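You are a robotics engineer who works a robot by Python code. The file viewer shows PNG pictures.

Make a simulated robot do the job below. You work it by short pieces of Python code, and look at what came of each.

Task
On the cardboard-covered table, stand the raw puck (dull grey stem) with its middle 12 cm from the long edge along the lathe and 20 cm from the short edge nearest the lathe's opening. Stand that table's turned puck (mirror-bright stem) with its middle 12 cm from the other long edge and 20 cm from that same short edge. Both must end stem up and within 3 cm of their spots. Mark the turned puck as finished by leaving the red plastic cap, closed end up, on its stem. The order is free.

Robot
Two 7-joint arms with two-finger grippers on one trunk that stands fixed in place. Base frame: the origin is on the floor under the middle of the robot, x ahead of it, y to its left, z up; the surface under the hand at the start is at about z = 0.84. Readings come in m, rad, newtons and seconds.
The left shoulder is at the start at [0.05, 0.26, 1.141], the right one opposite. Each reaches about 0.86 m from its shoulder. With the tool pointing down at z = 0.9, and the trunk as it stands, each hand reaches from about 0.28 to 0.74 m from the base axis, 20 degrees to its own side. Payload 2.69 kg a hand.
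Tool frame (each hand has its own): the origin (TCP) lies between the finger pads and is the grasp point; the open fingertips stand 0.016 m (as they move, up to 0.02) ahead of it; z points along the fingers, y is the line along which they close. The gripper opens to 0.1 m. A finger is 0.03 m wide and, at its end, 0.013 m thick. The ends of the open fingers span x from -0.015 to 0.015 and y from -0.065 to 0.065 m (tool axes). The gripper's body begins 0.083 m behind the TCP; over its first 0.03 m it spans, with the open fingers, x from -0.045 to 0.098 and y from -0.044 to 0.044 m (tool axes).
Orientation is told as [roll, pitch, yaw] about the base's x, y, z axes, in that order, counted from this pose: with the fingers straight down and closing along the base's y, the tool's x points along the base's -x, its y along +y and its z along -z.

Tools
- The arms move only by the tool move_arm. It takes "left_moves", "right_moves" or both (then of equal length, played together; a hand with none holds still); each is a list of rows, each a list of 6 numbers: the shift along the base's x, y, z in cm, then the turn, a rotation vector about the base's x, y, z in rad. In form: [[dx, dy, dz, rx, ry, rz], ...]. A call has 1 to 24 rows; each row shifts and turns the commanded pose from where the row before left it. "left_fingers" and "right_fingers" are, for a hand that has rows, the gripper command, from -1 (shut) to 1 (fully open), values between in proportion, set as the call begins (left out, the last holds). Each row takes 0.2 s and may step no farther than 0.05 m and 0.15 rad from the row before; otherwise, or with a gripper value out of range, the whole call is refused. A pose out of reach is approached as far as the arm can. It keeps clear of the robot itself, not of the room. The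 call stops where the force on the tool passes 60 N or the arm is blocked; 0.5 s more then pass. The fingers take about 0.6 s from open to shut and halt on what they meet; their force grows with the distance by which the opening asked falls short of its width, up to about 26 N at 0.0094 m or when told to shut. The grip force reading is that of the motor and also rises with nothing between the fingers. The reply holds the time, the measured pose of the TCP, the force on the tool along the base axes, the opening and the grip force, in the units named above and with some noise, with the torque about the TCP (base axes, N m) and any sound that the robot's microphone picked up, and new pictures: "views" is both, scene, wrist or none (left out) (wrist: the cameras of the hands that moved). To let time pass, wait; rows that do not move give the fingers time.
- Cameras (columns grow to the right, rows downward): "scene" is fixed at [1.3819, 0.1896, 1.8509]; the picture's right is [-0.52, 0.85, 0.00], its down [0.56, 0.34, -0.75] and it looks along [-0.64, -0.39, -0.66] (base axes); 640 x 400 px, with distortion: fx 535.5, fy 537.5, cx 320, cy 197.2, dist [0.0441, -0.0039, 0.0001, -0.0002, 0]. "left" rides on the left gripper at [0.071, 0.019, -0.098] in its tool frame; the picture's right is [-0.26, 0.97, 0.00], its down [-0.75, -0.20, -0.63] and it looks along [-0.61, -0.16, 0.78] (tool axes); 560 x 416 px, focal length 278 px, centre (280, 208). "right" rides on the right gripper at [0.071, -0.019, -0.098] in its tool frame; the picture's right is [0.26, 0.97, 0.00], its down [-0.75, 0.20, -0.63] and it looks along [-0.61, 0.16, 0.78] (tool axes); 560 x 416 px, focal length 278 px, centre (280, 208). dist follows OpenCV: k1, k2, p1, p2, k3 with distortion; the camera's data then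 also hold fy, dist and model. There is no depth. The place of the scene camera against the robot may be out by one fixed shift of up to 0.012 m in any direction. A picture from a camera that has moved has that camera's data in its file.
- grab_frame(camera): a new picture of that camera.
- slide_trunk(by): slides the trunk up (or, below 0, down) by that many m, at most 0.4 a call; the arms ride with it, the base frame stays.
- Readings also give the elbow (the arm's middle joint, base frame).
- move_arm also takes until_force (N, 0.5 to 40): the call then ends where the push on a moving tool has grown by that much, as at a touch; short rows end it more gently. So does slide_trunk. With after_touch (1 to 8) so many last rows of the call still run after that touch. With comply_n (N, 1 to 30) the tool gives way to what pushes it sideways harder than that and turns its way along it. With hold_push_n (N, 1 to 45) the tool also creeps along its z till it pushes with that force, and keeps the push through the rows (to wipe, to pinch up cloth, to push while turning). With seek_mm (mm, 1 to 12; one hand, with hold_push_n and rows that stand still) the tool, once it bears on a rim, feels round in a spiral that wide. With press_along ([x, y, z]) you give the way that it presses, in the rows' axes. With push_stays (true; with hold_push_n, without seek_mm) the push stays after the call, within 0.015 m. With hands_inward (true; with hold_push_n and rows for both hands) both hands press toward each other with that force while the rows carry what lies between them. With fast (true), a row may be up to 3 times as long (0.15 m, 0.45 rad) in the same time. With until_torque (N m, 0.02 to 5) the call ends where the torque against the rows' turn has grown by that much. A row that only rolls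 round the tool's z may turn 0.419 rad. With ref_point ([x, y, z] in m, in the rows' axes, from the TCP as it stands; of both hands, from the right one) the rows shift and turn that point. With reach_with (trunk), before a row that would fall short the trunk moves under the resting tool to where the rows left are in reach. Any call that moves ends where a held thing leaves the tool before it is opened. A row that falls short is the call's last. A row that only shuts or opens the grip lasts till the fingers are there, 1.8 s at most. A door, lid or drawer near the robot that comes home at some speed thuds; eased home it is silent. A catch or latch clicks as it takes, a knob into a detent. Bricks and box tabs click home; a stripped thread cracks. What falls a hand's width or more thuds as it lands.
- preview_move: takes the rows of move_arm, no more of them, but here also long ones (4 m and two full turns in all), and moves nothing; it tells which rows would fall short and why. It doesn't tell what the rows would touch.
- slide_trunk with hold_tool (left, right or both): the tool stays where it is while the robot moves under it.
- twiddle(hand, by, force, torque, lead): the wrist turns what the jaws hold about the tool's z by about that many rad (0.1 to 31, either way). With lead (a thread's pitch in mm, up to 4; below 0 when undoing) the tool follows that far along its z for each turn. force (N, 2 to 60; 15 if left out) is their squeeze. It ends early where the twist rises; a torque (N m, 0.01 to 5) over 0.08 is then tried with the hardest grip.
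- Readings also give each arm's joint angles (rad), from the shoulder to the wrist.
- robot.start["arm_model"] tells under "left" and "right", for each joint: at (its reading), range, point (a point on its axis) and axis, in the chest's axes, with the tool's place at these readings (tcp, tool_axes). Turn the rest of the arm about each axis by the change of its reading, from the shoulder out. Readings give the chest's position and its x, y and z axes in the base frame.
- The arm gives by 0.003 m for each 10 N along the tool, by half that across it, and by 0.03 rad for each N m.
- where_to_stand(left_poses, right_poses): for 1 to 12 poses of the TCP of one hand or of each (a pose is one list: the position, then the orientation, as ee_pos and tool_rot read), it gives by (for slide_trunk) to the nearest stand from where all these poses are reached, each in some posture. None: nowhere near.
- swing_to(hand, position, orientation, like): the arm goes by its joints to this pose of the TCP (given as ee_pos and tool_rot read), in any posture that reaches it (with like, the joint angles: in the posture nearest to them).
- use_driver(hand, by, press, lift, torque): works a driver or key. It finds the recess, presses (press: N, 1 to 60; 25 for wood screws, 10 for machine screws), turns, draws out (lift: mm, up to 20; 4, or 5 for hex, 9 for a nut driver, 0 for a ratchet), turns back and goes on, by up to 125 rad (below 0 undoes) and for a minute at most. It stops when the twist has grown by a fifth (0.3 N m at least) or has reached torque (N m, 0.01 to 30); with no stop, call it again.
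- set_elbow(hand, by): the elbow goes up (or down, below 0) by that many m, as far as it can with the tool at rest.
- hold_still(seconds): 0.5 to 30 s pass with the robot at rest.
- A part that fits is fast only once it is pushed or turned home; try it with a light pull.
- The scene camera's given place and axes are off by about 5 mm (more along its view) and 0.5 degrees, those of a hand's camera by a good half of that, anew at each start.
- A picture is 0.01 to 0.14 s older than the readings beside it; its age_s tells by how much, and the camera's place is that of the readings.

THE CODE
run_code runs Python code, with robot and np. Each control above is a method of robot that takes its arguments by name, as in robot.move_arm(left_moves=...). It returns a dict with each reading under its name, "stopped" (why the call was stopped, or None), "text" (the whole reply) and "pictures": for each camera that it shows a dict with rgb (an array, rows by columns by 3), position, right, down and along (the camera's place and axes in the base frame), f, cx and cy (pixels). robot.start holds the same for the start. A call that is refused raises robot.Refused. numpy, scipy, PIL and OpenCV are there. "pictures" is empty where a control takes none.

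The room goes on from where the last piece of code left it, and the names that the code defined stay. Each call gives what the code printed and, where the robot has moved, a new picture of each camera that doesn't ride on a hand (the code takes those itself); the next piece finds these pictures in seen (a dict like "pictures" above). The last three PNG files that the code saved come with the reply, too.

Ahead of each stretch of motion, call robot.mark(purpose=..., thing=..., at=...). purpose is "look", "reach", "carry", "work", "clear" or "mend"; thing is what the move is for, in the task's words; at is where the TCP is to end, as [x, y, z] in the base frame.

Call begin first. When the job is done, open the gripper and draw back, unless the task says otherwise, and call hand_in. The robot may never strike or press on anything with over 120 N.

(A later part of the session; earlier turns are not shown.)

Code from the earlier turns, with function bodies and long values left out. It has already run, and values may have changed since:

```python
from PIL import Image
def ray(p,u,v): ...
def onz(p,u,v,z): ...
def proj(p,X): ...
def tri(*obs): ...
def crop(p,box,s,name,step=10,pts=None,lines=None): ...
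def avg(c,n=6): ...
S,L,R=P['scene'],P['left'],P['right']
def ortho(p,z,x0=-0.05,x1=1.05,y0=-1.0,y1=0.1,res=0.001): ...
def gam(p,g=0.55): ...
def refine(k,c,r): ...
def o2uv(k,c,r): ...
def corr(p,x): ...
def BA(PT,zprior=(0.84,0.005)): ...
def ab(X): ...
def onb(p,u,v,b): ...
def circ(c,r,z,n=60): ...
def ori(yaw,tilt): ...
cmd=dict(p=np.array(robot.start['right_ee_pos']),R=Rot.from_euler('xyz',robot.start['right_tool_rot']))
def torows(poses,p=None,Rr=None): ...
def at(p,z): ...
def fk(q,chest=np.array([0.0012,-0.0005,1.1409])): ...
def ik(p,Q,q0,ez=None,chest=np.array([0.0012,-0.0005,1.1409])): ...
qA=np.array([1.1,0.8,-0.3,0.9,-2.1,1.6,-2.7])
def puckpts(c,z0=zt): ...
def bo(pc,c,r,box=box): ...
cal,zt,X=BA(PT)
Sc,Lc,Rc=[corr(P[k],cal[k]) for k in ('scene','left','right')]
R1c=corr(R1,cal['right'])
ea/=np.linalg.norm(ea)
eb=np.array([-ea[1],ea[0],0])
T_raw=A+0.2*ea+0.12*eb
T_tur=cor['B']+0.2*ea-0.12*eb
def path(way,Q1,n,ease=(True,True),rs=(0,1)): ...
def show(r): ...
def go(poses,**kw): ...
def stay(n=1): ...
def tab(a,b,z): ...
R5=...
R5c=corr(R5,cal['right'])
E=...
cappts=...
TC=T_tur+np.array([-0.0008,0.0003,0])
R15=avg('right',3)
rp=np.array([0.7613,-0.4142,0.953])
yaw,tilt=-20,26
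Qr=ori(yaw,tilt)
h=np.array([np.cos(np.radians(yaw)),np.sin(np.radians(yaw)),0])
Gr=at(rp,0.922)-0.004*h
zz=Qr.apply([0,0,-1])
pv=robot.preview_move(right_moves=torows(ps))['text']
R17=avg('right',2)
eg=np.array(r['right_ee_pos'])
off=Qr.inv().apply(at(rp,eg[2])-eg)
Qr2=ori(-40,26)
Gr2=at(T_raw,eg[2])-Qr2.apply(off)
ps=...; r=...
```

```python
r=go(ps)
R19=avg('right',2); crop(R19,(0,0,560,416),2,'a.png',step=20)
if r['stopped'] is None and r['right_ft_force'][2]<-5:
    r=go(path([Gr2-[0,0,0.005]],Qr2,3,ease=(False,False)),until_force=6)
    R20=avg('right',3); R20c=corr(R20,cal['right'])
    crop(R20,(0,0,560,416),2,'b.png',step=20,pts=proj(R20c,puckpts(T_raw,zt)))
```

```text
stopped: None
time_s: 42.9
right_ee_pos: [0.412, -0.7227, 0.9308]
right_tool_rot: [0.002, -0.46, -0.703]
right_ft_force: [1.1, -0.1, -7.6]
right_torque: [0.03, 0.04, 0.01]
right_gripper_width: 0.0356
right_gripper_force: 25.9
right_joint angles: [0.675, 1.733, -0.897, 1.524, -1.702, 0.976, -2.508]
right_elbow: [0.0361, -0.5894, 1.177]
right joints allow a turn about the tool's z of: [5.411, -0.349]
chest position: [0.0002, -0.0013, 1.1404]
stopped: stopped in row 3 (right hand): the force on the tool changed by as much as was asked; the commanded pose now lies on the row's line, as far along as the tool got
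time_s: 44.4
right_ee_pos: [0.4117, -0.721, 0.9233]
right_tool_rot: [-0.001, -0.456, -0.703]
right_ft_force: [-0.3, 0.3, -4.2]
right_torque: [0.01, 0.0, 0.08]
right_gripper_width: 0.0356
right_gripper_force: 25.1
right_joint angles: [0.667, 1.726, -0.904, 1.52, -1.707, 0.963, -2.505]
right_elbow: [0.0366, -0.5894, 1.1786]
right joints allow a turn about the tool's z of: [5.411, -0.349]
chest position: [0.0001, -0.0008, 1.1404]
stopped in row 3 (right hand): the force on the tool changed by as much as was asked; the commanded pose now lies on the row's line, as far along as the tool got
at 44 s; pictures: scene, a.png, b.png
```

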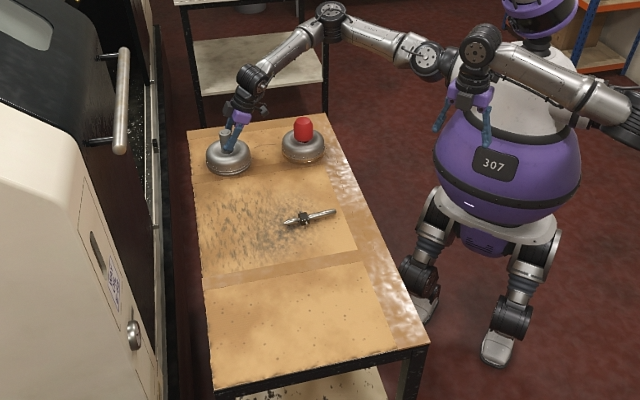

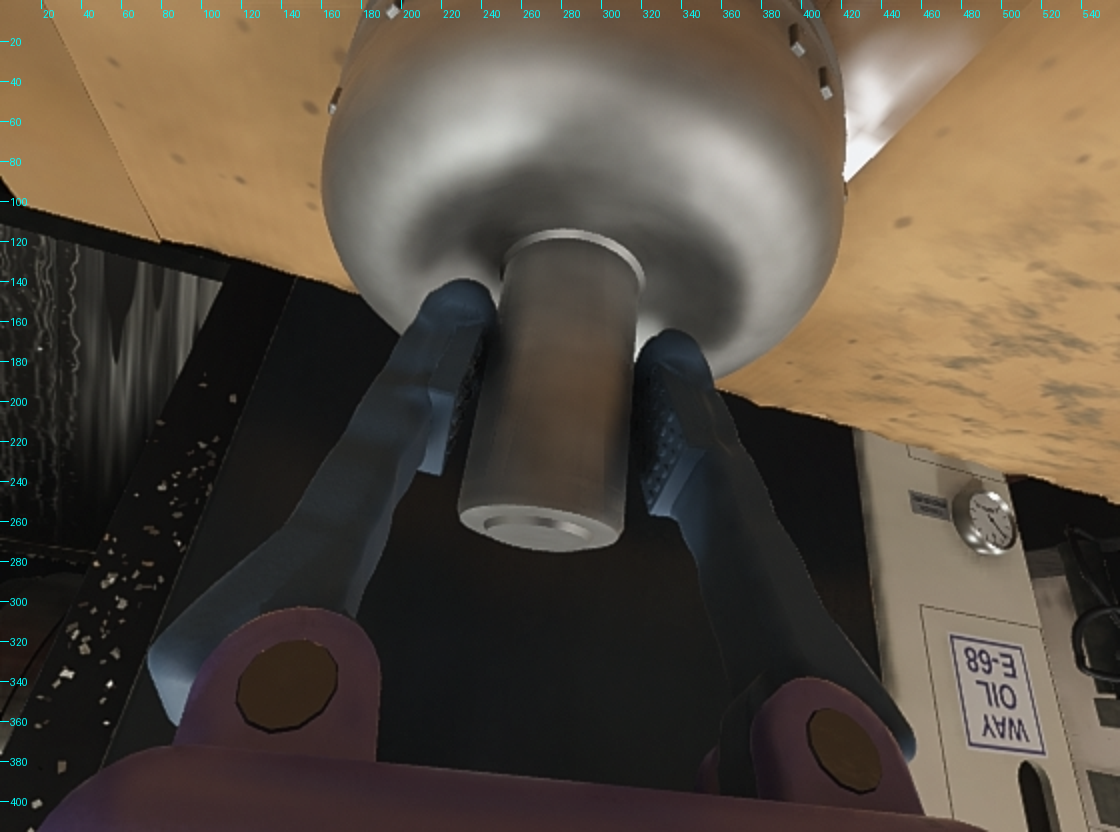

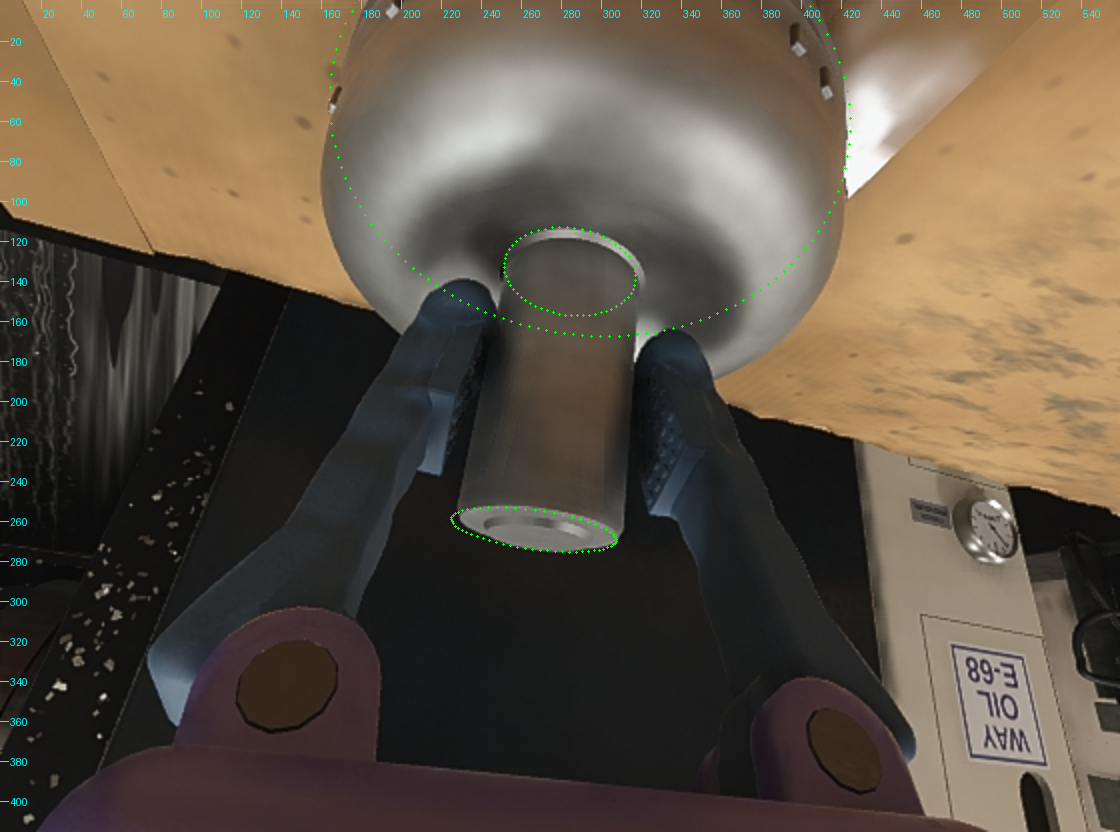

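```python
end=at(Gr2,1.08)+0.04*eb
robot.mark(purpose='clear',thing='raw puck',at=end.tolist())
r=go(stay(1),right_fingers=1)
ps=path([end],ori(-40,14),7,rs=(0.3,1))
pv=robot.preview_move(right_moves=torows(ps))['text']; print(pv)
if 'every row' in pv: r=go(ps)
S4=avg('scene',6)
crop(S4,(180,100,345,235),7,'a.png',pts=proj(Sc,np.vstack([puckpts(T_raw,zt),circ(T_tur,0.067,zt+.02,120),cappts(T_tur,0.9005)])))
R21=avg('right',3); crop(R21,(0,0,560,416),2,'b.png',step=20,pts=proj(corr(R21,cal['right']),np.vstack([puckpts(T_raw,zt),E])))
Image.fromarray(np.clip(np.abs(S4['rgb'].astype(int)-S['rgb'])*3,0,255).astype(np.uint8)).resize((1280,800)).save('c.png')
```

```text
stopped: None
time_s: 46.0
right_ee_pos: [0.4107, -0.7218, 0.9221]
right_tool_rot: [0.0, -0.459, -0.701]
right_ft_force: [0.3, -0.4, 1.3]
right_mean force: [-0.15, 0.24, -0.71]
right_torque: [0.01, 0.02, -0.02]
right_gripper_width: 0.0996
right_gripper_force: 0.1
right_joint angles: [0.665, 1.724, -0.904, 1.52, -1.709, 0.96, -2.503]
right_elbow: [0.0374, -0.5869, 1.1771]
right joints allow a turn about the tool's z of: [5.411, -0.349]
chest position: [-0.0007, -0.0002, 1.1397]
every row is in reach
stopped: None
time_s: 47.8
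right_ee_pos: [0.3826, -0.6942, 1.0796]
right_tool_rot: [-0.004, -0.248, -0.696]
right_ft_force: [0.3, -1.1, 0.1]
right_torque: [0.01, -0.01, -0.01]
right_gripper_width: 0.0996
right_gripper_force: 0.0
right_joint angles: [0.73, 1.639, -0.368, 1.428, -1.695, 1.721, -2.655]
right_elbow: [0.0545, -0.5901, 1.1625]
right joints allow a turn about the tool's z of: [5.585, -0.349]
chest position: [-0.0009, -0.0001, 1.1397]
at 48 s; pictures: scene, a.png, b.png, c.png
```

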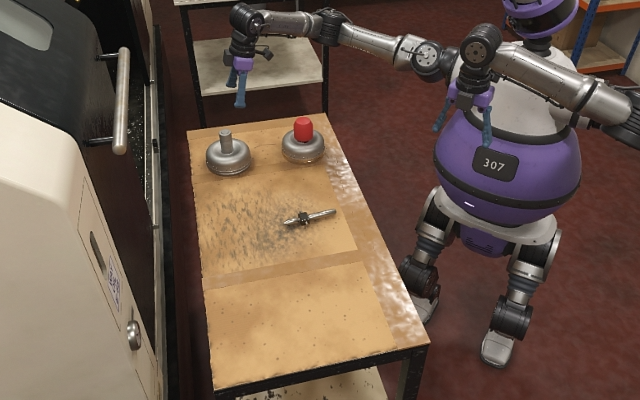

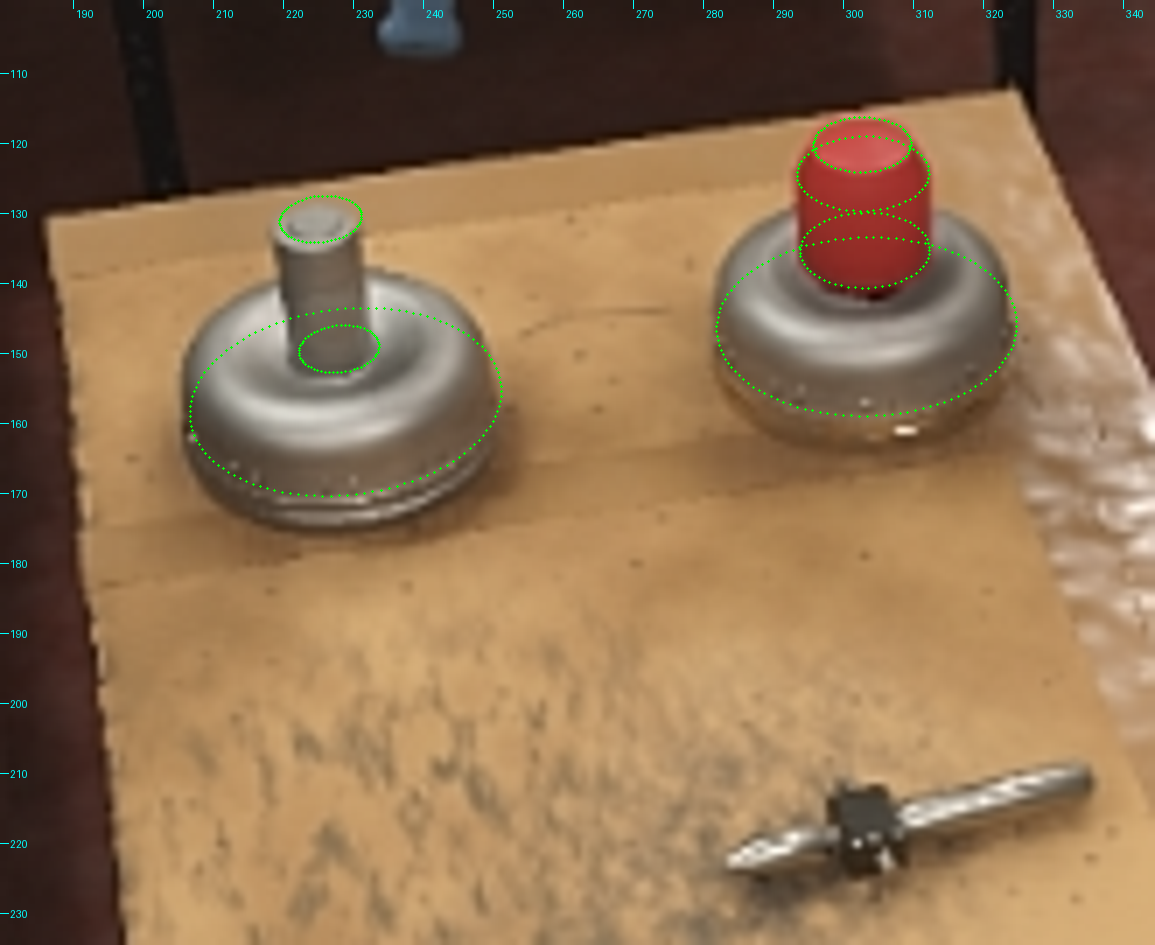

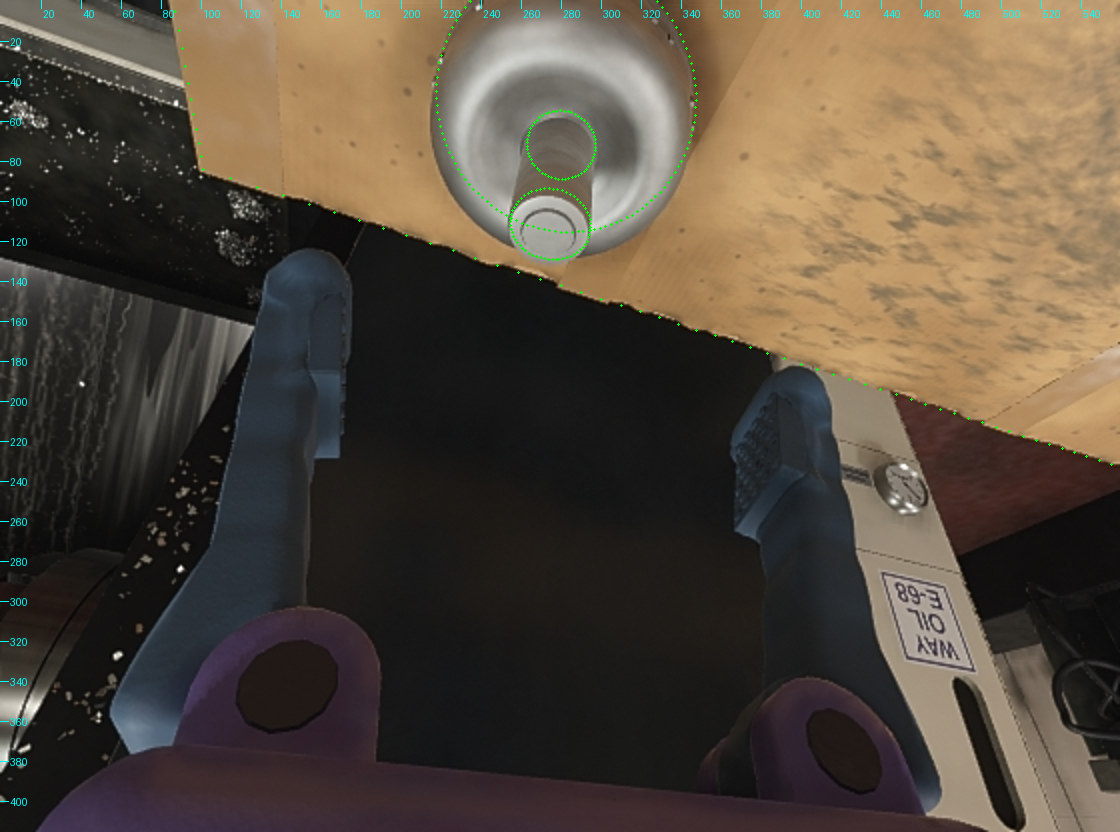

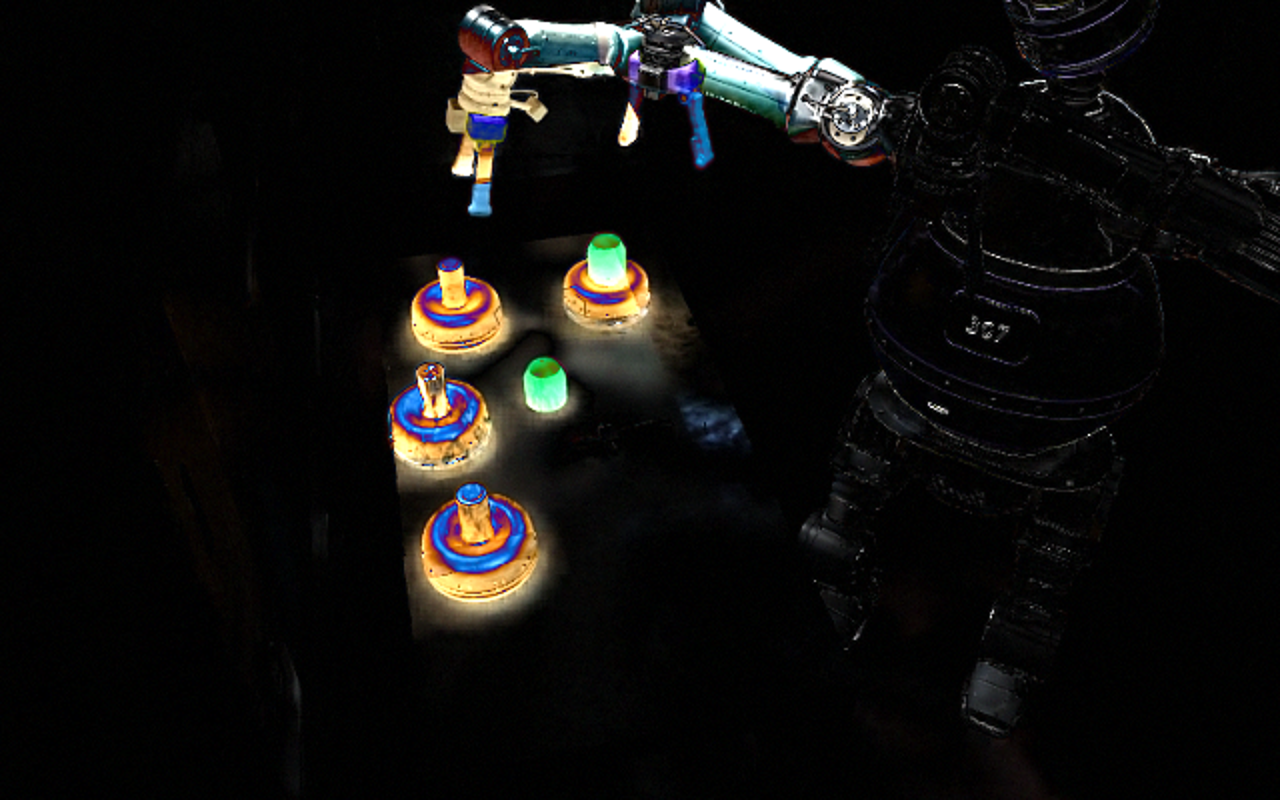

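Request:
hand_in()

```text
Handed in.
```

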